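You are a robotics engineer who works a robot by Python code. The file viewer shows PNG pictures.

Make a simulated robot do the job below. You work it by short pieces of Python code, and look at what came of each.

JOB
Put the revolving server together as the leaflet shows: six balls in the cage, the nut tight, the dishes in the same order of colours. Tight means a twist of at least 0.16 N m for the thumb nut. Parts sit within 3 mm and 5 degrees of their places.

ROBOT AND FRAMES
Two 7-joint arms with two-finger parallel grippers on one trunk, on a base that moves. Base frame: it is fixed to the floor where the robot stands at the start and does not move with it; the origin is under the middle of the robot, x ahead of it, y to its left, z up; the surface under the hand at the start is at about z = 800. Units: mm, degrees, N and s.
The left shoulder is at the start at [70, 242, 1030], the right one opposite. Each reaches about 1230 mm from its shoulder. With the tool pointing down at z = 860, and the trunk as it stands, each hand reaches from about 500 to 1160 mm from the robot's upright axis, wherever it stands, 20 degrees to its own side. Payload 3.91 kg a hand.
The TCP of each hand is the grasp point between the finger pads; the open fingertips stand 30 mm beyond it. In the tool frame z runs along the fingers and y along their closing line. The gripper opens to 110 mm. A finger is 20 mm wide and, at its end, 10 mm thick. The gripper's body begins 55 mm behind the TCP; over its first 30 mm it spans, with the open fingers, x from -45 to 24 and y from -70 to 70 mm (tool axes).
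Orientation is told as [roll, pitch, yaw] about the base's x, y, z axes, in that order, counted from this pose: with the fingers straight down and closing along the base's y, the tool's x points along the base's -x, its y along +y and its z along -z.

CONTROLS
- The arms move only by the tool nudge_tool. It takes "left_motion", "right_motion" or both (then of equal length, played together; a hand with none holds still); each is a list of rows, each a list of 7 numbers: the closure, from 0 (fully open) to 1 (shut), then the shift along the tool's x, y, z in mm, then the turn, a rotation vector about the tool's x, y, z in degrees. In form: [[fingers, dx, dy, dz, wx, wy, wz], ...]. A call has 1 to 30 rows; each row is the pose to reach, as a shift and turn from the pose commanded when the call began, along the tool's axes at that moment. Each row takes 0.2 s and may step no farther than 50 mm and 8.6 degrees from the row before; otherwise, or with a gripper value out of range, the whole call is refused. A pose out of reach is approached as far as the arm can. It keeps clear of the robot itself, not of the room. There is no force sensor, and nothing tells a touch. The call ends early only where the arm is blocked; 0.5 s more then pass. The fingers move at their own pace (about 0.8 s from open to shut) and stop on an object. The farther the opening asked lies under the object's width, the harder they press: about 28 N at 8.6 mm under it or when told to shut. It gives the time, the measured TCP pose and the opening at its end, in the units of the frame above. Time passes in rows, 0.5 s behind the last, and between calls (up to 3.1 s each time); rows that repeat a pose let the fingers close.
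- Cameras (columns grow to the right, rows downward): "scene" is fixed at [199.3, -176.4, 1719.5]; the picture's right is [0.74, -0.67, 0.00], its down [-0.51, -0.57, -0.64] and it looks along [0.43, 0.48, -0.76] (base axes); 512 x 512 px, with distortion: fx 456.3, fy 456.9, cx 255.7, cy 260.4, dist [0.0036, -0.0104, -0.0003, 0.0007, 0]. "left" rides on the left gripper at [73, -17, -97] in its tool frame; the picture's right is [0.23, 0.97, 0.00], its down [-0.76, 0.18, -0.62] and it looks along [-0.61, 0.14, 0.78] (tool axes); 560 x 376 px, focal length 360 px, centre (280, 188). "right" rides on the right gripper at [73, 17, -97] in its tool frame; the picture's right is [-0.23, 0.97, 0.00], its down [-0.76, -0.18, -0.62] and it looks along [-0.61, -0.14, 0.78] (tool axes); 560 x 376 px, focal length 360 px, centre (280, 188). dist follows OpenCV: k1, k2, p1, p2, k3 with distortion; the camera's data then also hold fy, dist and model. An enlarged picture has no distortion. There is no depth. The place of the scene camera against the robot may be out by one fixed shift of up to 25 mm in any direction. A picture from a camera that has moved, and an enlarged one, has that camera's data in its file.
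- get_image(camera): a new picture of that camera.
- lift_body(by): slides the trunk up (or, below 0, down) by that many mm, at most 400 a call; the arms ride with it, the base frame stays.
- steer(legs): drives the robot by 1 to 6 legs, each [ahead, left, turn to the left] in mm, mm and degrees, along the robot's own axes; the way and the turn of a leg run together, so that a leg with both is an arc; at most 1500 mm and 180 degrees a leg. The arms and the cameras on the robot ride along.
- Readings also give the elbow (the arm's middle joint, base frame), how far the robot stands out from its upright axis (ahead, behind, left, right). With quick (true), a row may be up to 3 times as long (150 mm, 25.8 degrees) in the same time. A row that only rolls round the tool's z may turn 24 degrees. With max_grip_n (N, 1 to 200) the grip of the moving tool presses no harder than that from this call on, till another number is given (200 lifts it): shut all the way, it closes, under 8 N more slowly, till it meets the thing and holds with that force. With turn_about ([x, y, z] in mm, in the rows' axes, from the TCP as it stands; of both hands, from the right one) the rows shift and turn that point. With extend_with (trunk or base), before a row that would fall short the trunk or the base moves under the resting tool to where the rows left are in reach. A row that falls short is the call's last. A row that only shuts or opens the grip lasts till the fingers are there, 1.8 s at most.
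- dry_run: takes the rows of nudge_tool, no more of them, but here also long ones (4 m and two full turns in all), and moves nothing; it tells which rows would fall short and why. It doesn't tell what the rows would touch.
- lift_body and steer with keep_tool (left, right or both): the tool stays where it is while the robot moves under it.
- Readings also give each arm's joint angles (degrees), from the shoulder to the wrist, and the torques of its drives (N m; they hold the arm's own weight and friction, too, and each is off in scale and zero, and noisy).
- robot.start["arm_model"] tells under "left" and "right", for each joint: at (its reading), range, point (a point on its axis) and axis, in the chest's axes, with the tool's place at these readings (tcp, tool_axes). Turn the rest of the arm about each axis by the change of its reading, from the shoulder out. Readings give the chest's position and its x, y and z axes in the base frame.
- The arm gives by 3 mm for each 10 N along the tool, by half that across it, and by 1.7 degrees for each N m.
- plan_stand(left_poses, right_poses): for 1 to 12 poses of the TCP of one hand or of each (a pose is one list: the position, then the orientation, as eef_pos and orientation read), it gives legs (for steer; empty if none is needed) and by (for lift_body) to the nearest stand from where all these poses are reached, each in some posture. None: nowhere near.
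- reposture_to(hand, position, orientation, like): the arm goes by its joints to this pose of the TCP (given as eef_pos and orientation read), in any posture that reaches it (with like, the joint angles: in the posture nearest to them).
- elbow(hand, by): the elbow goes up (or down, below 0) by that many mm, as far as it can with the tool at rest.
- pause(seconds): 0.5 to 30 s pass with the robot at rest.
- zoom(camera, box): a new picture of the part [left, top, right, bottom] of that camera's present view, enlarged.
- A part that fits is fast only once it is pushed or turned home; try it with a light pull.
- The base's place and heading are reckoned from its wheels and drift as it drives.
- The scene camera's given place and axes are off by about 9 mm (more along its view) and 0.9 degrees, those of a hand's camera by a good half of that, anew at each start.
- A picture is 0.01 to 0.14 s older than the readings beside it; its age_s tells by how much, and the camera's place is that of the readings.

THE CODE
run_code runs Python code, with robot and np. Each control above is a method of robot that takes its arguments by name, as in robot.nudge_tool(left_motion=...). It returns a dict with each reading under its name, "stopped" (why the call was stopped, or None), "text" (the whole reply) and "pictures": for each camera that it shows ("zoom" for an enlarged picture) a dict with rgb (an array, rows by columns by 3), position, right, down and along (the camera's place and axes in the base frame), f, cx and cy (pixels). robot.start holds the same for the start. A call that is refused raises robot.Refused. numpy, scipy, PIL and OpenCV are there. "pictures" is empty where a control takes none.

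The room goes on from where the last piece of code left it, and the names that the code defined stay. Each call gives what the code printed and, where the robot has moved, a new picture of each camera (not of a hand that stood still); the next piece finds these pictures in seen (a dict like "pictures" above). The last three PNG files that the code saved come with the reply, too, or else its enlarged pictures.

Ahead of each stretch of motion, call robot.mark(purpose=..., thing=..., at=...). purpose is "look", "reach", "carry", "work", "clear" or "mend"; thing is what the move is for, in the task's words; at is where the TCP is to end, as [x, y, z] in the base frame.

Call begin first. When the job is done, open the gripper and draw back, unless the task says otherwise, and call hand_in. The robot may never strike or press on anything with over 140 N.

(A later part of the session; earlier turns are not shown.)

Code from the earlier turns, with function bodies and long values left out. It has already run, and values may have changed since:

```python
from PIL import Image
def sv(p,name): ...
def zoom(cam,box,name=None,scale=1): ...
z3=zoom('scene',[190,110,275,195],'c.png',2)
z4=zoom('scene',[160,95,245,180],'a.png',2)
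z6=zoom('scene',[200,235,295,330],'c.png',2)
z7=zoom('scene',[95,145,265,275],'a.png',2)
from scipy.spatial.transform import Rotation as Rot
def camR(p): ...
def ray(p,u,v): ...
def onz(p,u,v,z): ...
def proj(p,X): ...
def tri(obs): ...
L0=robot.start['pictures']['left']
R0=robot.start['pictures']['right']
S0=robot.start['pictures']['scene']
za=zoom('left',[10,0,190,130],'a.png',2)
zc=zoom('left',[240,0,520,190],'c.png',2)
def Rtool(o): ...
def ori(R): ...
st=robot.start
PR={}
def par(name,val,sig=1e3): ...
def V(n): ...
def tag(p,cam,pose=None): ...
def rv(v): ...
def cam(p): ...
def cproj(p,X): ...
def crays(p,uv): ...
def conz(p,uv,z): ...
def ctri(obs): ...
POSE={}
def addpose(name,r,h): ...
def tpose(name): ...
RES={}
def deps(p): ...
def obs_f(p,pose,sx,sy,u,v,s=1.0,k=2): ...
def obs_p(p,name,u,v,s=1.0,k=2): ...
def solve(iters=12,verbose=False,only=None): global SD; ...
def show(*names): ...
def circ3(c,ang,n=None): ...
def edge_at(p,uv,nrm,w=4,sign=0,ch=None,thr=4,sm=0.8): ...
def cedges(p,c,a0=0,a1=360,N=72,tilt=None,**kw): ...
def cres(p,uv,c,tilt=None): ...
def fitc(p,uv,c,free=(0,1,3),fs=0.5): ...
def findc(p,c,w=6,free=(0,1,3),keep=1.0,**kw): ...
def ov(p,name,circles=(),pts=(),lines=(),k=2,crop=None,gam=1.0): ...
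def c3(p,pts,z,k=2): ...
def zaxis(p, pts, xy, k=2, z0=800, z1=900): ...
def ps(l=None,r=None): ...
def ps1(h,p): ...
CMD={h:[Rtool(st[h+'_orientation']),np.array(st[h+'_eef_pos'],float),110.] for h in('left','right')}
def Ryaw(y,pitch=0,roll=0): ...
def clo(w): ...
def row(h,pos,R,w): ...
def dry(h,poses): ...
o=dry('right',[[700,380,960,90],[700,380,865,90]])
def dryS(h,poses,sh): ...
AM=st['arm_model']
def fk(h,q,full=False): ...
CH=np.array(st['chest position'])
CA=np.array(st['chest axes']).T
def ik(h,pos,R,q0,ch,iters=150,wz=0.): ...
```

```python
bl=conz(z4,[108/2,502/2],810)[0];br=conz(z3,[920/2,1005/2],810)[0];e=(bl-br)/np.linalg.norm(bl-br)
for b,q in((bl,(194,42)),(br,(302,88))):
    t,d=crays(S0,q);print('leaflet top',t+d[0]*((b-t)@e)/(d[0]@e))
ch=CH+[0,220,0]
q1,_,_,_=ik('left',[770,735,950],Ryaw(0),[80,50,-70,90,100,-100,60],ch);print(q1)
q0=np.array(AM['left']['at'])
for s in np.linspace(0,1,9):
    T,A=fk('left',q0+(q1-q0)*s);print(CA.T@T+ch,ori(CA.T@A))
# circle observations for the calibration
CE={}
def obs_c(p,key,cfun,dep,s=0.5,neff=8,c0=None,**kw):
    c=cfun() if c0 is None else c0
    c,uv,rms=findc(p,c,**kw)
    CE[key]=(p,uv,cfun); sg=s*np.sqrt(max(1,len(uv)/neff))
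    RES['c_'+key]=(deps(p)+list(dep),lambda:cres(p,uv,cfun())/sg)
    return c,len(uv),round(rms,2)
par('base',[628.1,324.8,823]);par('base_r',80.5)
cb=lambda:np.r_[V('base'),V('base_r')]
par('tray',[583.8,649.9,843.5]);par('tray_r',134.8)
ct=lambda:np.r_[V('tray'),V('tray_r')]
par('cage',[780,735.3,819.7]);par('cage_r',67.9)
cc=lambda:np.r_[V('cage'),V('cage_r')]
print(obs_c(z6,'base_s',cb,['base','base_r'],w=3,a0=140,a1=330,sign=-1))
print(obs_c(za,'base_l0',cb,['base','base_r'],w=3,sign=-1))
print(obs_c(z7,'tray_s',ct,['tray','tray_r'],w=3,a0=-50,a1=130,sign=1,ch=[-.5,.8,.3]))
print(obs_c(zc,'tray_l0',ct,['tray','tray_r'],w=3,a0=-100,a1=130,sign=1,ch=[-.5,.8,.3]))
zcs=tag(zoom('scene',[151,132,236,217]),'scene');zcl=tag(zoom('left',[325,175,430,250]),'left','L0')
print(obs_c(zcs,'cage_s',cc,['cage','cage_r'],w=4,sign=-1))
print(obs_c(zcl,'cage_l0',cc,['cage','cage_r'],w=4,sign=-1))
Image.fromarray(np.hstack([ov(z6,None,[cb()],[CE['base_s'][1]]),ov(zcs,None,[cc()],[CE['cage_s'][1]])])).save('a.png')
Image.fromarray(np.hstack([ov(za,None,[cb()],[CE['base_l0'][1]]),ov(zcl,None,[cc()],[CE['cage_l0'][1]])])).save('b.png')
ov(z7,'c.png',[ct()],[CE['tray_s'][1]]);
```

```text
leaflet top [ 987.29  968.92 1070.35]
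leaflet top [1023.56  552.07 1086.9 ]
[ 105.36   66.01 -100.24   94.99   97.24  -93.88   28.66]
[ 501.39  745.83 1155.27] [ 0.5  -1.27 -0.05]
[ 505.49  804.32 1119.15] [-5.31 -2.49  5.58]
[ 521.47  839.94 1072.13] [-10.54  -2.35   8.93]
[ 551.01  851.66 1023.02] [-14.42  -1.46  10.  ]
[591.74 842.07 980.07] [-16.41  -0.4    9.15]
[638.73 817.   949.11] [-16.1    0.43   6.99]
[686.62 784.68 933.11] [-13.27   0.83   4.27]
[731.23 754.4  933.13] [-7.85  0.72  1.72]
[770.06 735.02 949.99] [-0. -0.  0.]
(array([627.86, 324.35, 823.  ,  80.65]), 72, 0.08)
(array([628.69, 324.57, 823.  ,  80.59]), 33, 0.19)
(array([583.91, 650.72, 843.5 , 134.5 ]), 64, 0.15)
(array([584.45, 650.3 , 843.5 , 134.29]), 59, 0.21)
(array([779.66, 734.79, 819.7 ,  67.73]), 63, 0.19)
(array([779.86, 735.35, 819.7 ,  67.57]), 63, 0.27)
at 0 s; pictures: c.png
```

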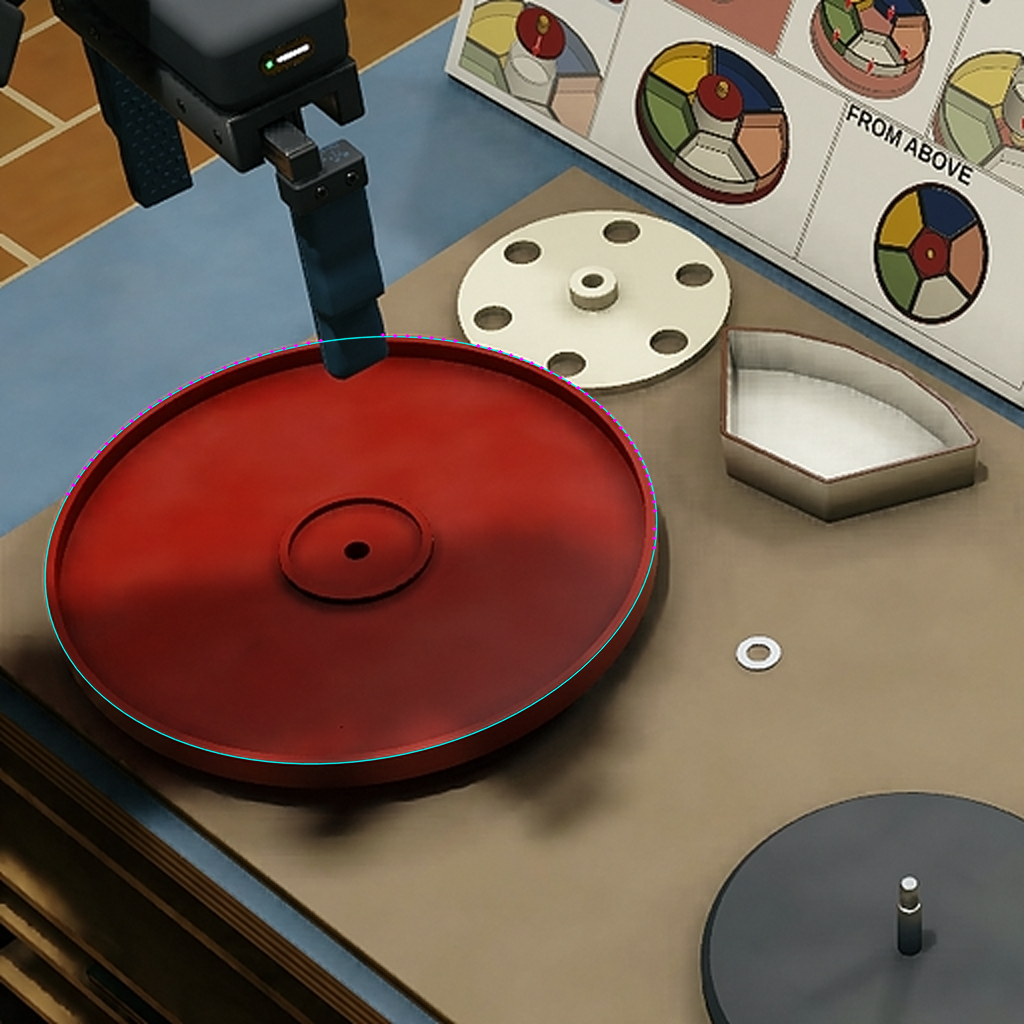

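```python
solve()
robot.mark(purpose='reach',thing='cage',at=[780,735,851])
r=robot.steer(legs=[[0,220,0]],keep_tool='right'); print(r['text']); LAST=r
```

```text
time_s: 5.0
left_eef_pos: [510.3, 748.5, 1136.9]
left_orientation: [0.0, 0.1, -0.3]
left_grip_width: 110.0
left_joint angles: [13.7, 113.5, 6.8, 118.3, 120.3, -96.4, 28.6]
left_joint torques: [13.68, 25.92, 16.03, -11.15, -0.1, 0.8, -0.15]
left_elbow: [54.7, 956.6, 1256.1]
right_eef_pos: [737.1, -22.2, 1057.5]
right_orientation: [-0.1, 0.1, -0.1]
right_grip_width: 109.8
right_joint angles: [87.7, 46.1, -62.2, 104.4, -85.0, 115.5, -121.0]
right_joint torques: [48.11, -3.52, 18.37, -0.71, 0.64, -0.58, 0.35]
right_elbow: [464.5, -389.4, 1032.0]
trunk travel left (down, up): [-478.0, 462.0]
robot x, y, heading: [-6.9, 217.2, -0.1]
stands out: [804.0, 270.0, 836.0, 704.0]
chest position: [5.8, 222.5, 1032.4]
chest axes: [[1.0, -0.0019, -0.0071], [0.0018, 1.0, -0.0017], [0.0071, 0.0017, 1.0]]
at 5 s; pictures: scene, left
```

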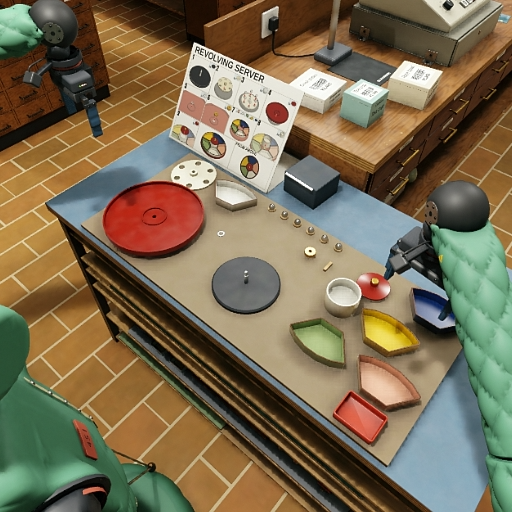

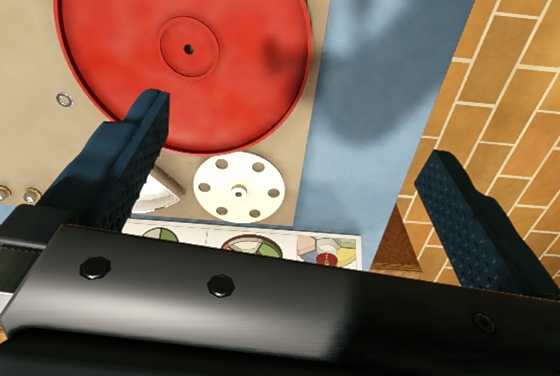

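```python
par('drift',np.zeros(3),[6,6,.5]); OLD={'L0','R0'}
def posecorr(name):
    d=V(name);c=POSE[name][1];Q=rv(d[3:]);b=c-Q@c+d[:3]
    if name in OLD:
        e=V('drift');Z=rv([0,0,e[2]]);Q=Z@Q;b=Z@b+np.array([e[0],e[1],0])
    return Q,b
def cam(p):
    e=V(p['cam']); R=p['R0']@rv(e[3:]); t=p['t0']+p['R0']@e[:3]
    if p.get('pose') in PR:
        Q,b=posecorr(p['pose']);R=Q@R;t=Q@t+b
    return R,t
def tpose(name):
    R,t,w=POSE[name];Q,b=posecorr(name);return Q@R,Q@t+b,w
for k,(d,fn) in RES.items():
    if OLD&set(d) and 'drift' not in d: d.append('drift')
addpose('L1',LAST,'left');addpose('R1',LAST,'right')
CUR={'left':'L1','right':'R1','scene':None}
def Z(camn,box): return tag(zoom(camn,box),camn,CUR[camn])
def Zat(camn,X,half,base=None):
    if base is None: base=FULL[camn]
    u,v=cproj(base,X)[0];H,W=base['rgb'].shape[:2]
    hx=half*(W/H);x0=np.clip(u-hx,0,W-2*hx);y0=np.clip(v-half,0,H-2*half)
    return Z(camn,[round(x0),round(y0),round(x0+2*hx),round(y0+2*half)])
def grab(camn):
    o=robot.get_image(camera=camn);p=tag(o['pictures'][camn],camn,CUR[camn]);FULL[camn]=p;return p
FULL={'scene':S0}
for h in('left','right'):
    P=grab(h);R,t,_=POSE[CUR[h]];print(h,R.T@(P['position']-t),Rot.from_matrix(R.T@P['R0']).as_rotvec(degrees=True))
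for h,P,n in(('left',L0,'L0'),('right',R0,'R0')):
    R,t,_=POSE[n];print(h,R.T@(P['position']-t),Rot.from_matrix(R.T@P['R0']).as_rotvec(degrees=True))
def fcorn(pose):
    R,t,w=tpose(pose);f=V('fing');return {(sx,sy):t+R@np.array([sx*f[0],sy*(w/2+f[2]),f[1]]) for sx in(1,-1) for sy in(1,-1)}
s1=Zat('scene',POSE['L1'][1]+[0,0,-10],43);s2=Zat('scene',POSE['R1'][1]+[0,0,-10],45)
ov(s1,'a.png',pts=[cproj(s1,list(fcorn('L1').values()))]);ov(s2,'b.png',pts=[cproj(s2,list(fcorn('R1').values()))])
l1=Z('left',[0,0,335,225]);ov(l1,'c.png',[ct(),cc()],pts=[cproj(l1,[V(n) for n in('p_washer','p_thole','p_hub','p_b1','p_mcL')])]);
```

```text
left [ 72.09 -14.88 -96.67] [-32.46 -25.76  73.58]
right [ 73.8  15.7 -97. ] [-27.48 -34.57  98.77]
left [  72.93  -13.6  -100.23] [-32.37 -25.65  73.93]
right [ 73.47  17.33 -95.6 ] [-27.59 -34.43  98.81]
at 5 s; pictures: a.png, b.png, c.png
```

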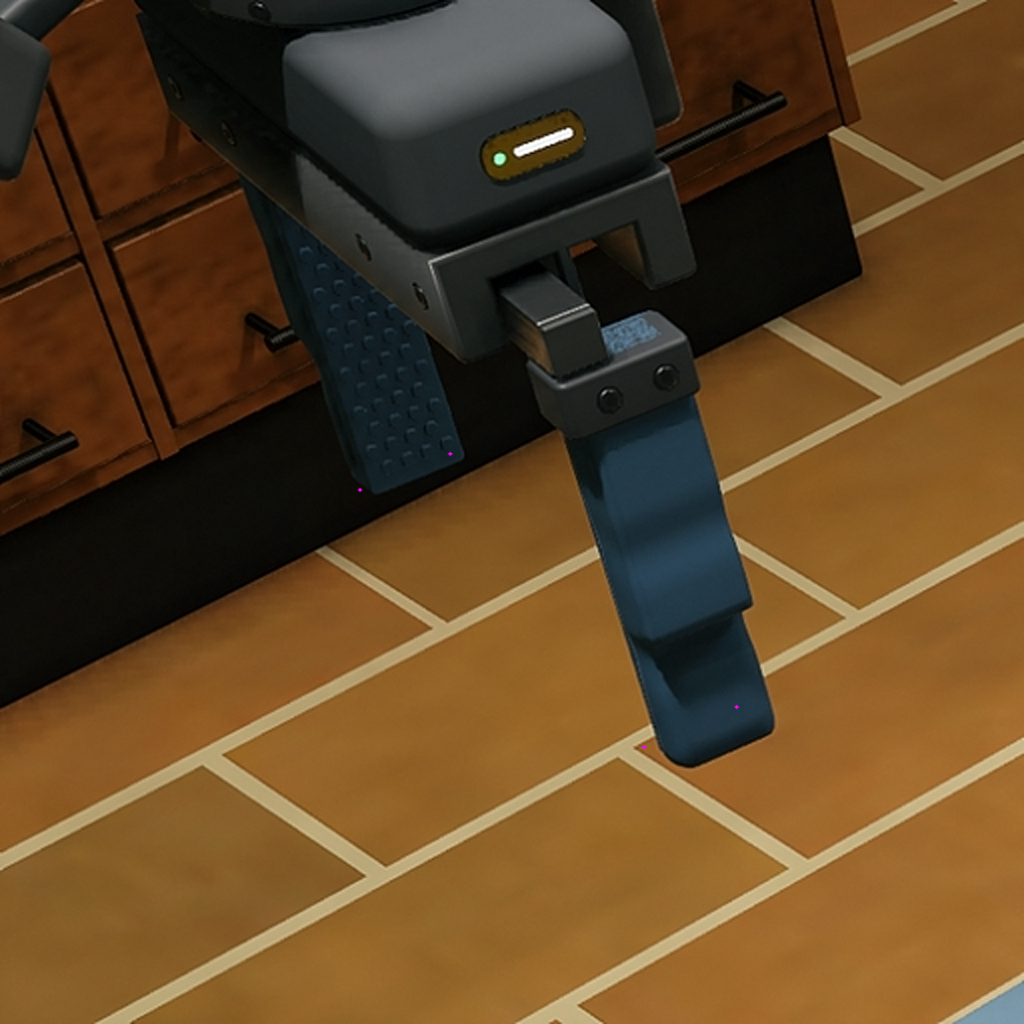

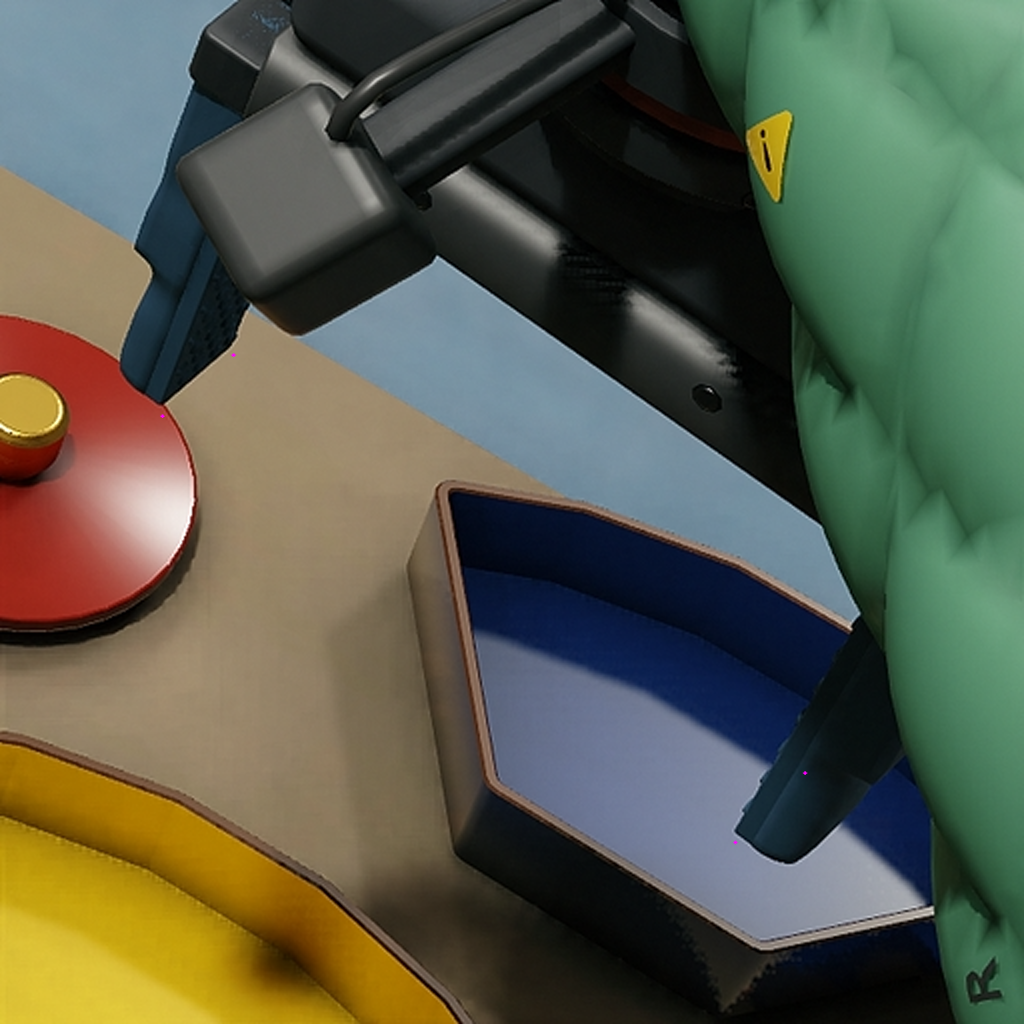

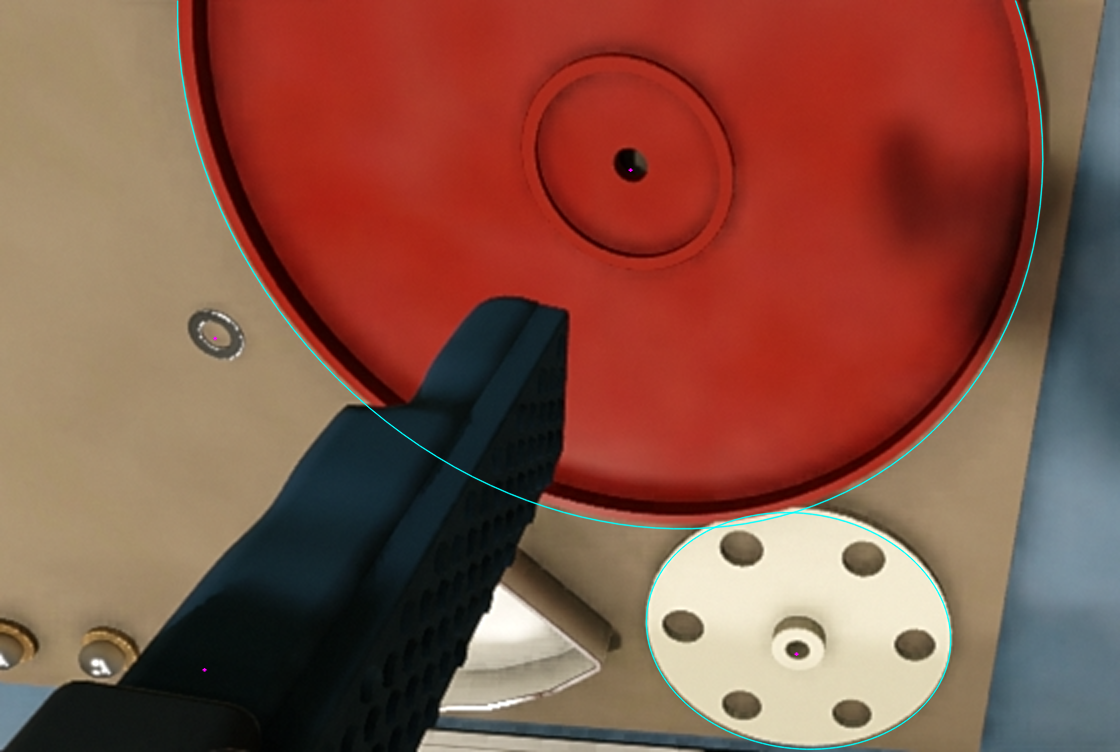

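```python
def mount(s):
    a=np.radians(13.1);b=np.radians(38.5)
    al=np.array([-np.cos(a)*np.sin(b),s*np.sin(a)*np.sin(b),np.cos(b)]);rt=np.array([s*np.sin(a),np.cos(a),0])
    return np.array([rt,np.cross(al,rt),al]).T,np.array([73,-17*s,-97.])
MT={'left':mount(1),'right':mount(-1)}
def toolfrom(h,P):
    Rm,tm=MT[h];R=camR(P)@Rm.T;return R,np.array(P['position'])-R@tm
def addpose(name,P,h,w):
    R,t=toolfrom(h,P);POSE[name]=(R,t,w);par(name,np.zeros(6),[.3,.3,.3,.06,.06,.06]);return name
addpose('L0',L0,'left',110);addpose('R0',R0,'right',110);addpose('L1',FULL['left'],'left',110);addpose('R1',FULL['right'],'right',110)
for n in('L0','R0','L1','R1'): print(n,POSE[n][1],ori(POSE[n][0]))
obs_f(s1,'L1',1,1,374,494,1.5);obs_f(s1,'L1',-1,1,465,456,1.5)
obs_f(s2,'R1',1,1,163,403,1.5);obs_f(s2,'R1',-1,1,236,339,2);obs_f(s2,'R1',1,-1,735,830,1.5)
for n,u,v in(('p_washer',216,334),('p_thole',630,164),('p_hub',797,649),('p_b2',101,659)): obs_p(l1,n,u,v,.6)
r1=Z('right',[230,0,560,220])
solve()
print(obs_c(l1,'cage_l1',cc,['cage','cage_r'],w=4,sign=-1))
print(obs_c(l1,'tray_l1',ct,['tray','tray_r'],w=3,a0=-110,a1=130,sign=1,ch=[-.5,.8,.3]))
print(solve(verbose=True));show('scene','left','right','fing','drift','L0','L1','R0','R1','base','tray','cage','p_hub','p_tip','p_washer','p_thole','cage_r','tray_r')
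ov(r1,'a.png',pts=[cproj(r1,[V(n) for n in('p_mcR','p_blue1','p_blue2','p_blue3','p_blue4','p_y1','p_y4')])]);
```

```text
L0 [ 511.33  531.25 1138.74] [ 0.03  0.06 -0.09]
R0 [ 738.72  -20.82 1056.9 ] [ 0.07 -0.02 -0.04]
L1 [ 511.19  750.78 1136.58] [-0.06  0.08 -0.09]
R1 [ 736.48  -23.55 1057.65] [-0.09 -0.02 -0.16]
(array([779.15, 736.31, 817.74,  68.13]), 62, 0.1)
(array([581.05, 651.08, 844.  , 134.96]), 57, 0.2)
f_left_L0_1_-1 [-0.13  0.37]
f_left_L0_-1_-1 [-0.05  0.48]
f_left_L0_1_1 [-0.34 -0.19]
f_left_L0_-1_1 [ 0.07 -0.76]
f_right_R0_1_1 [-0.44 -0.78]
f_right_R0_-1_1 [0.41 0.84]
f_right_R0_1_-1 [-0.    0.29]
f_right_R0_-1_-1 [ 0.18 -0.16]
f_scene_L0_1_1 [-0.92 -1.18]
f_scene_L0_-1_1 [-0.15 -0.83]
f_scene_R0_1_1 [-0.1   0.25]
f_scene_R0_-1_1 [-0.74  0.82]
f_scene_R0_1_-1 [-0.17 -0.39]
p_p_washer_scene_None [-0.12  0.29]
p_p_washer_left_L0 [0.46 1.11]
p_p_thole_scene_None [-0.09  0.26]
p_p_thole_left_L0 [0.1 0.2]
p_p_hub_scene_None [-0.29  0.69]
p_p_hub_left_L0 [0.09 0.64]
p_p_b1_scene_None [-0.05  0.13]
p_p_b1_left_L0 [0.02 0.24]
p_p_b2_scene_None [ 0.15 -0.14]
p_p_b2_left_L0 [0.22 0.33]
p_p_b3_scene_None [-0.03  0.07]
p_p_b3_left_L0 [0.01 0.13]
p_p_tip_scene_None [-0.68  0.76]
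p_p_tip_left_L0 [-0.17  0.83]
p_p_mcL_scene_None [-0.02  0.12]
p_p_mcL_left_L0 [0.05 0.21]
p_p_mcR_scene_None [ 0.41 -0.57]
p_p_mcR_right_R0 [-0.1  -0.58]
p_p_blue1_scene_None [-0.37  0.14]
p_p_blue1_right_R0 [-0.21  0.58]
p_p_blue2_scene_None [ 0.2  -0.05]
p_p_blue2_right_R0 [ 0.14 -0.27]
p_p_blue3_scene_None [-0.33  0.19]
p_p_blue3_right_R0 [-0.13  0.6 ]
p_p_blue4_scene_None [ 0.01 -0.01]
p_p_blue4_right_R0 [-0.   -0.01]
p_p_y1_scene_None [-0.16 -0.17]
p_p_y1_right_R0 [-0.26  0.01]
p_p_y4_scene_None [ 1.09 -0.21]
p_p_y4_right_R0 [ 0.34 -0.6 ]
p_p_w1_scene_None [ 0.22 -0.62]
p_p_w1_left_L0 [-0.05 -0.56]
p_p_w2_scene_None [ 0.22 -0.44]
p_p_w2_left_L0 [ 0.   -0.41]
p_p_w3_scene_None [-0.24  0.49]
p_p_w3_left_L0 [-0.    0.47]
p_p_w4_scene_None [-0.24  0.64]
p_p_w4_left_L0 [0.04 0.61]
c_base_s ('rms', 0.1, 72)
c_base_l0 ('rms', 0.35, 33)
c_tray_s ('rms', 0.1, 64)
c_tray_l0 ('rms', 0.17, 59)
c_cage_s ('rms', 0.13, 63)
c_cage_l0 ('rms', 0.14, 63)
f_scene_L1_1_1 [0.45 0.04]
f_scene_L1_-1_1 [-0.01  0.53]
f_scene_R1_1_1 [0.25 0.57]
f_scene_R1_-1_1 [-0.37  1.11]
f_scene_R1_1_-1 [ 0.31 -0.46]
p_p_washer_left_L1 [-0.32  0.03]
p_p_thole_left_L1 [-0.07 -0.02]
p_p_hub_left_L1 [-0.04  0.57]
p_p_b2_left_L1 [-0.09 -0.62]
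c_cage_l1 ('rms', 0.08, 62)
c_tray_l1 ('rms', 0.16, 57)
32.389893130660504
scene [-10.43   8.51  -9.29  -0.72   0.78  -0.15] +- [1.97 1.65 0.97 0.1  0.1  0.05]
left [-8.28 -0.63 -7.1   0.09 -0.46 -0.12] +- [0.32 0.37 0.59 0.1  0.1  0.06]
right [ 0.53  3.26  7.27  0.43 -0.35  0.32] +- [0.52 0.44 0.55 0.15 0.18 0.09]
fing [ 9.71 30.    0.82] +- [0.08 0.3  0.18]
drift [-1.5  -4.15  0.11] +- [0.65 0.94 0.07]
L0 [-0.08  0.11 -0.32  0.04 -0.    0.01] +- [0.29 0.28 0.27 0.05 0.05 0.05]
L1 [-0.04 -0.12  0.2  -0.04  0.01 -0.04] +- [0.29 0.29 0.28 0.05 0.05 0.05]
R0 [ 0.08 -0.12  0.04  0.    0.01 -0.02] +- [0.29 0.28 0.29 0.06 0.06 0.06]
R1 [ 0.05  0.13  0.08  0.01 -0.   -0.01] +- [0.29 0.29 0.3  0.06 0.06 0.06]
base [623.81 322.71 824.44] +- [0.69 0.52 0.88]
tray [581.04 650.78 843.47] +- [0.7  0.61 0.81]
cage [779.22 736.21 817.45] +- [0.82 0.83 1.  ]
p_hub [778.86 735.95 827.69] +- [0.95 0.93 1.17]
p_tip [623.68 323.18 865.26] +- [0.7  0.55 0.9 ]
p_washer [687.74 497.13 813.03] +- [0.7  0.66 0.89]
p_thole [580.99 650.71 833.88] +- [0.69 0.62 1.03]
cage_r [68.12] +- [0.12]
tray_r [135.25] +- [0.24]
at 5 s; pictures: a.png
```

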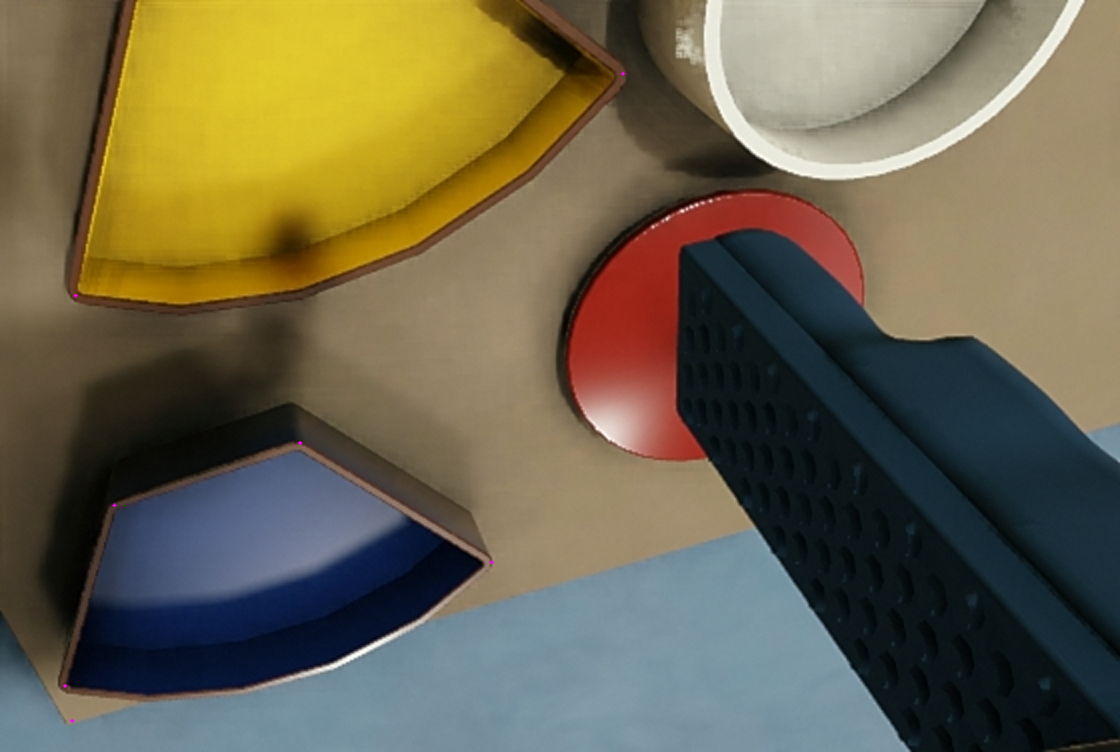

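```python
NP=[1]
LOG=[]
def upd(r,hands=('left','right'),quiet=False):
    global LAST
    LAST=r
    for h in hands:
        NP[0]+=1;n=h[0].upper()+str(NP[0])
        P=r['pictures'].get(h) if r.get('pictures') else None
        if P is None: P=robot.get_image(camera=h)['pictures'][h]
        addpose(n,P,h,r[h+'_grip_width']);PR[n][2][:]=[.8,.8,.8,.1,.1,.1];CUR[h]=n;FULL[h]=tag(P,h,n)
        R,t,w=POSE[n];Rc,tc,wc=CMD[h]
        LOG.append((h,n,t.copy(),np.array(r[h+'_eef_pos']),tc.copy(),ori(R),np.array(r[h+'_orientation']),ori(Rc),np.array(r[h+'_joint angles']),np.array(r[h+'_joint torques'])))
        if not quiet: print(n,'cam',t,ori(R),'read',r[h+'_eef_pos'],r[h+'_orientation'],'cmd',tc,ori(Rc),'w',w,'\n   q',r[h+'_joint angles'],'tq',r[h+'_joint torques'])
    if r.get('stopped'): print('STOPPED',r['stopped'])
for n in('L0','R0','L1','R1'): PR[n][2][:]=[.8,.8,.8,.1,.1,.1]
solve();show('L0','L1','R0','R1','p_hub','cage')
CMD['right']=[Ryaw(0),POSE['R1'][1].copy(),110.]
robot.mark(purpose='reach',thing='cage',at=[779,736,850])
r=robot.reposture_to(hand='left',position=[779,736,925],orientation=[0,0,0],like=[103,66,-99,95,96,-93,29])
CMD['left']=[Ryaw(0),np.array([779,736,925.]),110.]
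print(r['text']);upd(r,['left'])
l2=Z('left',[170,0,430,175]);ov(l2,'a.png',[cc()],pts=[cproj(l2,[V('p_hub')])]);
```

```text
L0 [-0.31  0.1  -0.94  0.02 -0.02  0.01] +- [0.72 0.69 0.61 0.08 0.08 0.08]
L1 [-0.17 -0.31  0.39 -0.02  0.02 -0.05] +- [0.75 0.74 0.63 0.09 0.08 0.08]
R0 [ 0.28 -0.16  0.2   0.01  0.02 -0.04] +- [0.72 0.69 0.74 0.09 0.1  0.09]
R1 [ 0.22  0.38  0.34  0.02 -0.   -0.02] +- [0.75 0.74 0.76 0.1  0.1  0.1 ]
p_hub [778.96 736.52 827.69] +- [1.23 1.26 1.36]
cage [779.36 736.81 817.43] +- [1.14 1.2  1.22]
time_s: 12.2
left_eef_pos: [779.0, 736.2, 924.0]
left_orientation: [0.0, 0.0, 0.2]
left_grip_width: 110.0
left_joint angles: [100.5, 66.5, -94.1, 95.3, 94.3, -94.6, 29.2]
left_joint torques: [33.98, -6.31, 21.68, -3.02, 0.0, 0.94, -0.06]
left_elbow: [318.4, 941.9, 1075.2]
right_eef_pos: [737.0, -22.2, 1057.5]
right_orientation: [-0.1, 0.1, -0.1]
right_grip_width: 109.8
right_joint angles: [87.7, 46.1, -62.0, 104.8, -85.0, 115.7, -120.7]
right_joint torques: [47.33, -2.97, 17.71, -1.33, 0.59, -0.89, 0.36]
right_elbow: [464.8, -393.8, 1033.0]
trunk travel left (down, up): [-478.0, 462.0]
robot x, y, heading: [-6.9, 217.1, -0.1]
stands out: [834.0, 270.0, 807.0, 704.0]
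chest position: [7.0, 222.0, 1032.2]
chest axes: [[1.0, -0.0019, -0.0093], [0.0019, 1.0, -0.0015], [0.0093, 0.0015, 1.0]]
L2 cam [779.64 736.75 924.65] [-0.05 -0.13  0.26] read [779.0, 736.2, 924.0] [0.0, 0.0, 0.2] cmd [779. 736. 925.] [0. 0. 0.] w 110.0 
   q [100.5, 66.5, -94.1, 95.3, 94.3, -94.6, 29.2] tq [33.98, -6.31, 21.68, -3.02, 0.0, 0.94, -0.06]
at 12 s; pictures: scene, left, a.png
```

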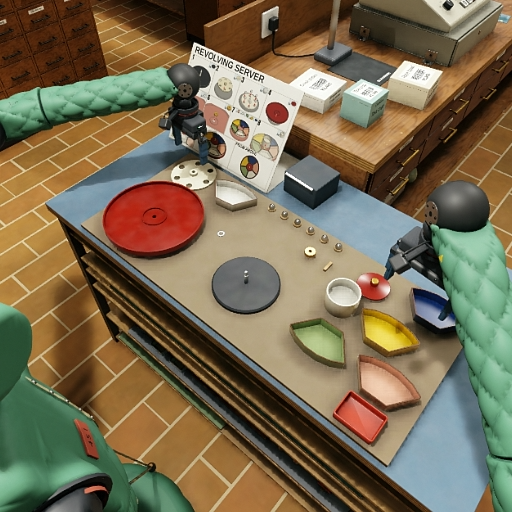

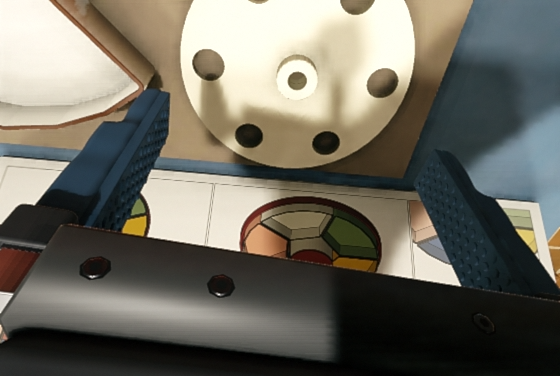

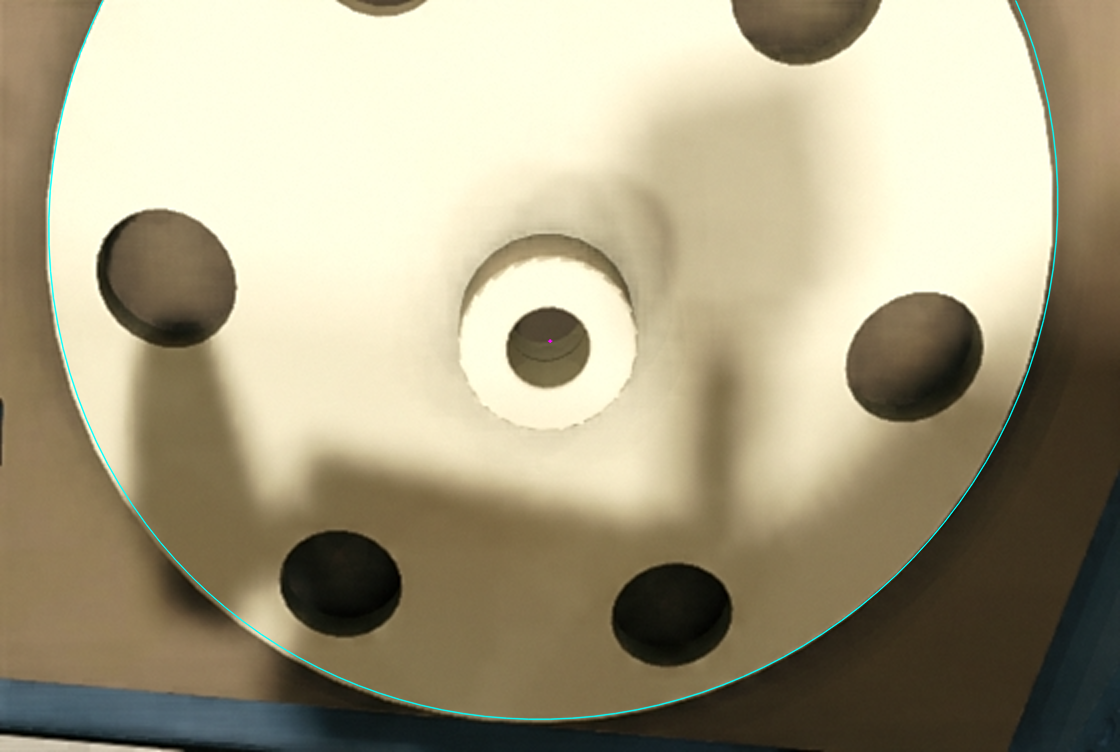

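```python
print(obs_c(l2,'cage_l2',cc,['cage','cage_r'],w=4,sign=-1))
par('hub_zr',[828,12]);par('hub_hr',5.6)
chub=lambda:np.r_[V('cage')[:2],V('hub_zr')]
chh=lambda:np.r_[V('cage')[:2],V('hub_zr')[0],V('hub_hr')]
print(obs_c(l2,'hh_l2',chh,['cage','hub_zr','hub_hr'],w=5,sign=1,neff=5))
print(obs_c(l2,'hub_l2',chub,['cage','hub_zr'],w=5,sign=-1,neff=5))
print(obs_c(zcs,'hh_s',chh,['cage','hub_zr','hub_hr'],w=3,sign=1,neff=5))
print(obs_c(zcl,'hh_l0',chh,['cage','hub_zr','hub_hr'],w=3,sign=1,neff=5))
print(obs_c(l1,'hh_l1',chh,['cage','hub_zr','hub_hr'],w=3,sign=1,neff=4))
par('holes',[52,37,9.5])
def chole(i): 
    a=np.radians(V('holes')[1]+60*i);return np.r_[V('cage')+V('holes')[0]*np.array([np.cos(a),np.sin(a),0]),V('holes')[2]]
for p,nm,ids in((l2,'l2',(0,1,4,5)),(zcs,'s',range(6)),(l1,'l1',range(6)),(zcl,'l0',range(6))):
    for i in ids: print(nm,i,obs_c(p,f'hole{i}_{nm}',(lambda i=i:chole(i)),['cage','holes'],w=4,sign=1,neff=3,N=24))
s3=Zat('scene',POSE['L2'][1]+[0,0,-30],43)
solve();show('left','scene','L0','L1','L2','cage','cage_r','hub_zr','hub_hr','holes','fing')
ov(s3,'a.png',pts=[cproj(s3,list(fcorn('L2').values()))]);
ov(l2,'b.png',[cc(),chub(),chh()]+[chole(i) for i in range(6)]);
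```

```text
(array([780.12, 736.5 , 817.43,  68.07]), 50, 0.17)
(array([779.89, 736.49, 828.  ,   5.54]), 72, 0.06)
(array([779.55, 736.35, 828.  ,  11.7 ]), 72, 0.35)
(array([778.92, 736.08, 828.  ,   5.5 ]), 72, 0.08)
(array([778.9 , 736.45, 828.  ,   5.48]), 72, 0.13)
(array([778.93, 736.86, 828.  ,   5.12]), 72, 0.03)
l2 0 (array([821.5 , 768.05, 817.43,   9.41]), 24, 0.07)
l2 1 (array([773.49, 788.14, 817.43,   9.42]), 24, 0.05)
l2 4 (array([786.74, 684.91, 817.43,   9.43]), 24, 0.07)
l2 5 (array([828.15, 716.42, 817.43,   9.42]), 24, 0.07)
s 0 (array([820.8 , 768.24, 817.43,   9.45]), 24, 0.04)
s 1 (array([772.83, 788.46, 817.43,   9.43]), 24, 0.04)
s 2 (array([731.33, 756.98, 817.43,   9.42]), 24, 0.04)
s 3 (array([737.9 , 705.31, 817.43,   9.41]), 21, 0.12)
s 4 (array([785.83, 685.08, 817.43,   9.44]), 24, 0.05)
s 5 (array([827.3 , 716.53, 817.43,   9.44]), 24, 0.05)
l1 0 (array([820.67, 768.26, 817.43,   9.05]), 24, 0.07)
l1 1 (array([772.78, 788.45, 817.43,   9.07]), 24, 0.07)
l1 2 (array([731.35, 756.98, 817.43,   9.13]), 24, 0.06)
l1 3 (array([737.97, 705.39, 817.43,   9.13]), 24, 0.05)
l1 4 (array([785.96, 685.18, 817.43,   9.09]), 24, 0.07)
l1 5 (array([827.29, 716.68, 817.43,   9.11]), 24, 0.05)
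l0 0 (array([820.81, 768.32, 817.43,   9.39]), 24, 0.05)
l0 1 (array([772.83, 788.51, 817.43,   9.4 ]), 24, 0.06)
l0 2 (array([731.36, 757.01, 817.43,   9.41]), 24, 0.06)
l0 3 (array([737.94, 705.32, 817.43,   9.39]), 24, 0.12)
l0 4 (array([785.96, 685.15, 817.43,   9.41]), 24, 0.05)
l0 5 (array([827.38, 716.64, 817.43,   9.4 ]), 24, 0.05)
left [-8.59 -0.75 -7.01  0.05 -0.36 -0.13] +- [0.3  0.32 0.6  0.09 0.09 0.07]
scene [-9.63  9.27 -8.34 -0.66  0.75 -0.19] +- [1.88 1.29 1.35 0.07 0.09 0.06]
L0 [-0.4  -0.03 -1.04  0.01 -0.05  0.02] +- [0.5  0.52 0.53 0.07 0.07 0.07]
L1 [ 0.05 -0.38  0.39 -0.02 -0.01 -0.03] +- [0.56 0.62 0.56 0.08 0.07 0.07]
L2 [-0.18  0.23  0.07  0.02  0.06 -0.04] +- [0.56 0.6  0.56 0.08 0.08 0.08]
cage [779.78 736.82 817.42] +- [0.65 0.64 0.83]
cage_r [68.12] +- [0.1]
hub_zr [827.3   11.76] +- [0.83 0.06]
hub_hr [5.52] +- [0.05]
holes [52.08 37.22  9.4 ] +- [0.08 0.08 0.03]
fing [ 9.71 30.    0.8 ] +- [0.08 0.3  0.19]
at 12 s; pictures: a.png, b.png
```

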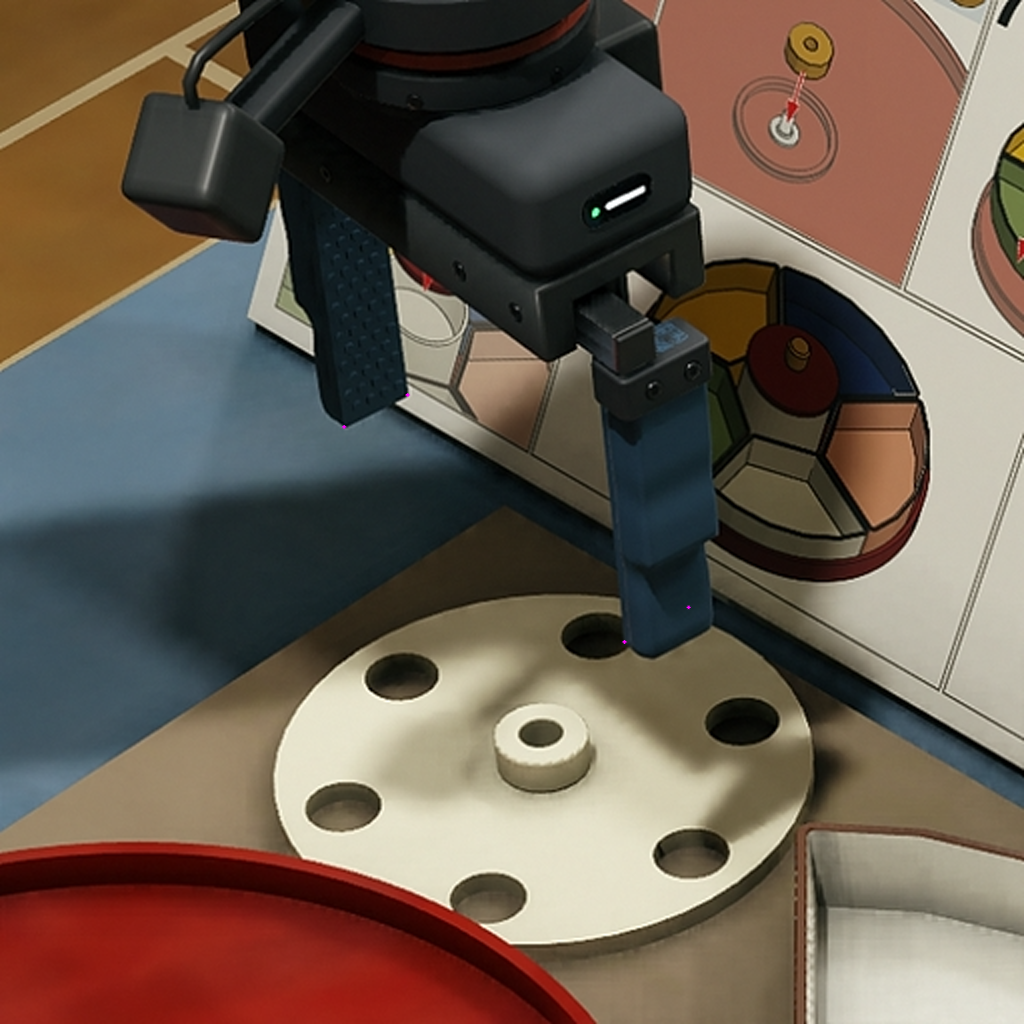

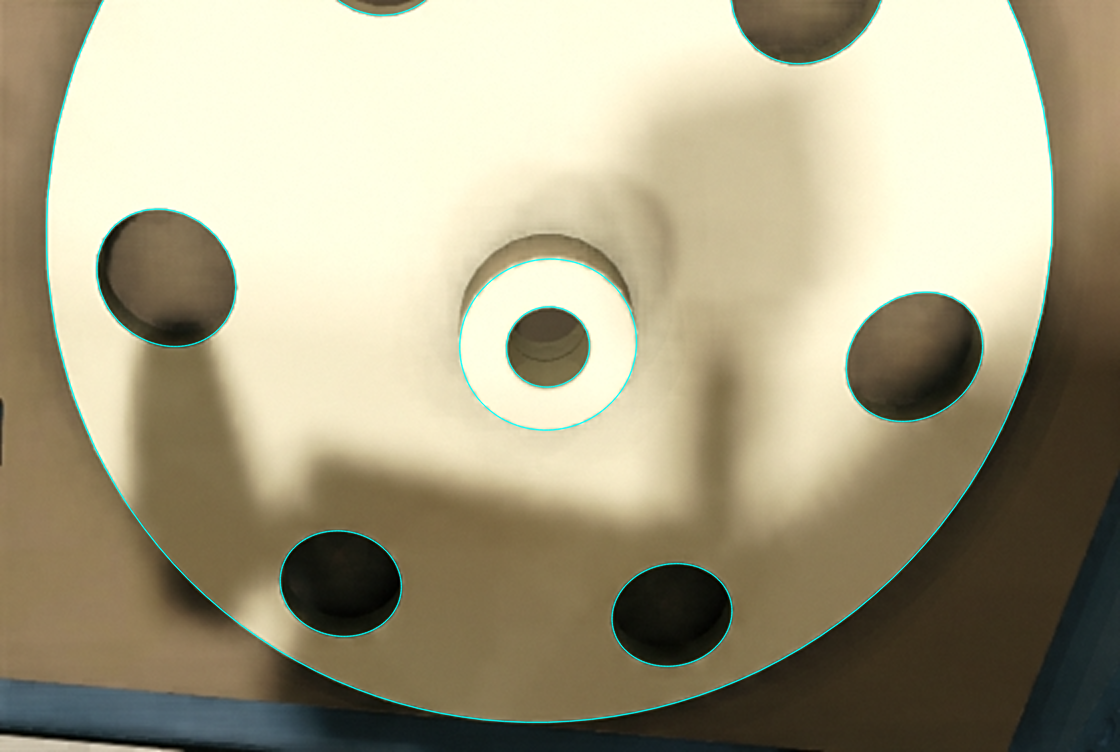

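```python
obs_f(s3,'L2',1,1,344,427,1.5);obs_f(s3,'L2',-1,1,408,395,1.5)
STATE={'left':np.array([779,736,925,0,110.]),'right':np.r_[POSE['R1'][1],0,110.]}   # x,y,z,yaw,width as commanded
def dense(P,blend):
    P=[np.array(p,float) for p in P];out=[P[0]]
    for i in range(1,len(P)-1):
        a,b,c=P[i-1],P[i],P[i+1];la=np.linalg.norm((b-a)[:3]);lc=np.linalg.norm((c-b)[:3])
        bl=blend[i-1] if hasattr(blend,'__len__') else blend
        fa=min(bl/max(la,1e-6),.5 if i>1 else .7);fc=min(bl/max(lc,1e-6),.5 if i<len(P)-2 else .7)
        A=b+(a-b)*fa;C=b+(c-b)*fc
        for s in np.linspace(0,1,15): out.append((1-s)**2*A+2*s*(1-s)*b+s*s*C)
    out.append(P[-1]);return np.array(out)
def plan(h,wps,v=42,wv=8,blend=40,n=None,acc=14,vend=None):
    D=dense([STATE[h]]+list(wps),blend);d=np.diff(D,axis=0)
    seg=np.maximum.reduce([np.linalg.norm(d[:,:3],axis=1),np.abs(d[:,3])*v/wv,np.abs(d[:,4])*v/28,np.full(len(d),1e-6)])
    S=np.r_[0,np.cumsum(seg)];L=S[-1];s=np.linspace(0,L,600);sm=(s[1:]+s[:-1])/2
    vel=np.minimum(v,np.minimum(np.sqrt(2*acc*sm),np.sqrt(2*(acc if vend is None else vend)*(L-sm))))
    T=np.r_[0,np.cumsum(np.diff(s)/vel)];N=max(int(np.ceil(T[-1])),1) if n is None else n
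    ss=np.interp(np.linspace(0,T[-1],N+1)[1:],T,s)
    return np.stack([np.interp(ss,S,D[:,k]) for k in range(5)],1)
TILT={'left':np.eye(3),'right':np.eye(3)}
def torows(h,Q):
    s0=STATE[h];R0=Ryaw(s0[3]);rows=[]
    for q in Q: rows.append([clo(q[4])]+(R0.T@(q[:3]-s0[:3])).tolist()+[0.,0.,float(-(q[3]-s0[3]))])
    return rows
def play(Qs,quiet=False,check=True,**kw):
    N=len(next(iter(Qs.values())));k=int(np.ceil(N/30));cuts=np.round(np.linspace(0,N,k+1)).astype(int)
    for a,b in zip(cuts[:-1],cuts[1:]):
        args={h+'_motion':torows(h,Q[a:b]) for h,Q in Qs.items()}
        if check:
            t=robot.dry_run(**args)['text']
            if 'every row is in reach' not in t: print('DRY RUN:',t);raise RuntimeError('out of reach')
        r=robot.nudge_tool(**args,**kw)
        for h,Q in Qs.items():
            STATE[h]=Q[b-1].copy();CMD[h]=[Ryaw(STATE[h][3]),STATE[h][:3].copy(),STATE[h][4]]
        if r.get('stopped'):
            print(r['text']);upd(r,list(Qs));raise RuntimeError('stopped')
    upd(r,list(Qs),quiet);return r
def go(h,wps,then=None,quiet=False,grip=None,**kw):
    Q=plan(h,wps,**kw)
    if then is not None:
        for w in np.atleast_1d(then): Q=np.vstack([Q,np.r_[Q[-1,:4],w]])
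    return play({h:Q},quiet,**({} if grip is None else {'max_grip_n':grip}))
robot.mark(purpose='reach',thing='cage',at=[779.4,736,849.5])
r=go('left',[[779.4,736,872,0,42],[779.4,736,849.7,0,36]],vend=6)
l3=Z('left',[220,30,400,151]);solve(4)
ov(l3,'a.png',[cc(),chub(),chh()],pts=[cproj(l3,list(fcorn(CUR['left']).values()))]);
```

```text
L3 cam [780.74 736.41 851.07] [ 0.17 -0.01  0.25] read [779.3, 735.4, 848.7] [0.3, 0.1, 0.2] cmd [779.4 736.  849.7] [0. 0. 0.] w 36.5 
   q [95.3, 66.8, -95.6, 95.9, 91.6, -88.8, 29.4] tq [33.16, -2.36, 21.43, -2.53, -0.25, 1.01, -0.1]
at 14 s; pictures: scene, left, a.png
```

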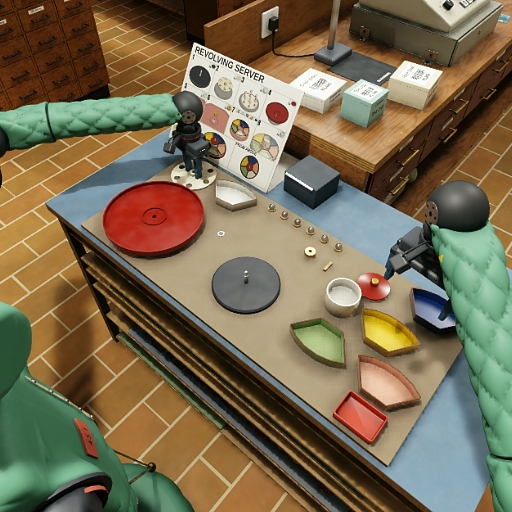

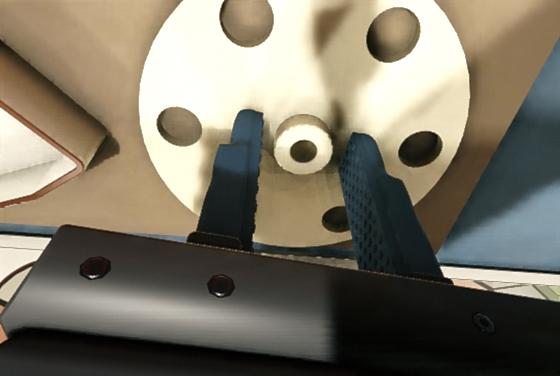

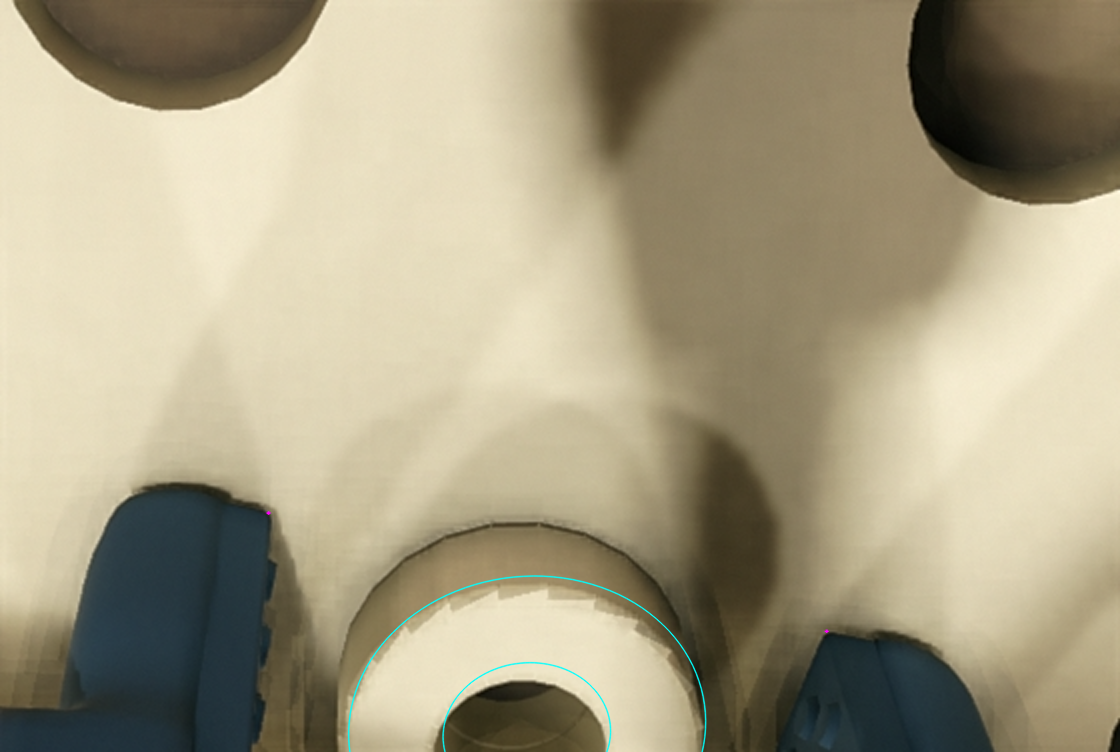

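```python
def setprior(n,useCmd=True):
    e=[l for l in LOG if l[1]==n][0];h,_,tc,tr,tm,oc,orr,om=e[:8]
    wrap=lambda a:(a+180)%360-180
    m=np.r_[(tr-tc+(2*(tm-tc) if useCmd else 0))/(4 if useCmd else 2),0,0,0]
    R=POSE[n][0];dr=Rot.from_matrix(Rtool(orr)@R.T).as_rotvec(degrees=True);m[3:]=dr/2
    PR[n][1][:]=m;PR[n][0][:]=m;PR[n][2][:]=[.55,.55,.55,.08,.08,.08]
setprior('L2');setprior('L3')
l3b=Z('left',[130,0,480,235]);l3c=Z('left',[245,100,365,181])
print(obs_c(l3b,'cage_l3',cc,['cage','cage_r'],w=5,sign=-1))
print(obs_c(l3c,'hh_l3',chh,['cage','hub_zr','hub_hr'],w=14,sign=1,neff=5,s=1))
for i in (1,2,3,4): print(i,obs_c(l3b,f'hole{i}_l3',(lambda i=i:chole(i)),['cage','holes'],w=5,sign=1,neff=3,N=24))
obs_f(l3,'L3',1,-1,270,512,1.5);obs_f(l3,'L3',1,1,825,631,1.5)
solve();show('left','scene','L0','L1','L2','L3','cage','hub_zr','fing','base','p_tip')
for n in('L2','L3'): R,t,w=tpose(n);print(n,t,ori(R))
R,t,w=tpose('L3');print('hub in tool',R.T@(chub()[:3]-t))
ov(l3c,'a.png',[cc(),chub(),chh()],pts=[cproj(l3c,list(fcorn(CUR['left']).values()))]);
```

```text
(array([779.45, 736.07, 817.44,  68.31]), 36, 0.22)
(array([779.58, 736.09, 827.32,   5.68]), 72, 0.18)
1 (array([772.93, 787.92, 817.44,   9.45]), 24, 0.05)
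2 (array([731.29, 756.34, 817.44,   9.49]), 24, 0.07)
3 (array([737.83, 704.5 , 817.44,   9.47]), 17, 0.07)
4 (array([785.99, 684.24, 817.44,   9.46]), 24, 0.07)
left [-8.53 -0.75 -6.81  0.05 -0.37 -0.14] +- [0.22 0.29 0.51 0.07 0.07 0.06]
scene [-9.49  8.91 -7.7  -0.68  0.75 -0.19] +- [1.77 1.23 1.29 0.06 0.08 0.06]
L0 [-0.76 -0.44 -1.    0.   -0.04  0.03] +- [0.46 0.48 0.49 0.07 0.07 0.06]
L1 [ 0.09 -0.71  0.33 -0.04  0.   -0.06] +- [0.49 0.58 0.51 0.07 0.07 0.07]
L2 [-0.48 -0.39  0.26  0.04  0.09 -0.06] +- [0.35 0.36 0.36 0.07 0.07 0.06]
L3 [-0.87 -0.25 -1.45  0.08  0.05 -0.01] +- [0.35 0.36 0.36 0.07 0.07 0.06]
cage [779.4  736.19 817.75] +- [0.43 0.39 0.62]
hub_zr [827.68  11.74] +- [0.62 0.06]
fing [ 9.7  30.    0.72] +- [0.07 0.3  0.14]
base [624.75 323.26 823.86] +- [0.64 0.43 0.8 ]
p_tip [624.56 323.71 864.71] +- [0.68 0.47 0.85]
L2 [779.16 736.36 924.91] [-0.01 -0.04  0.21]
L3 [779.88 736.16 849.62] [0.25 0.04 0.24]
hub in tool [ 0.46 -0.05 21.94]
at 14 s; pictures: a.png
```

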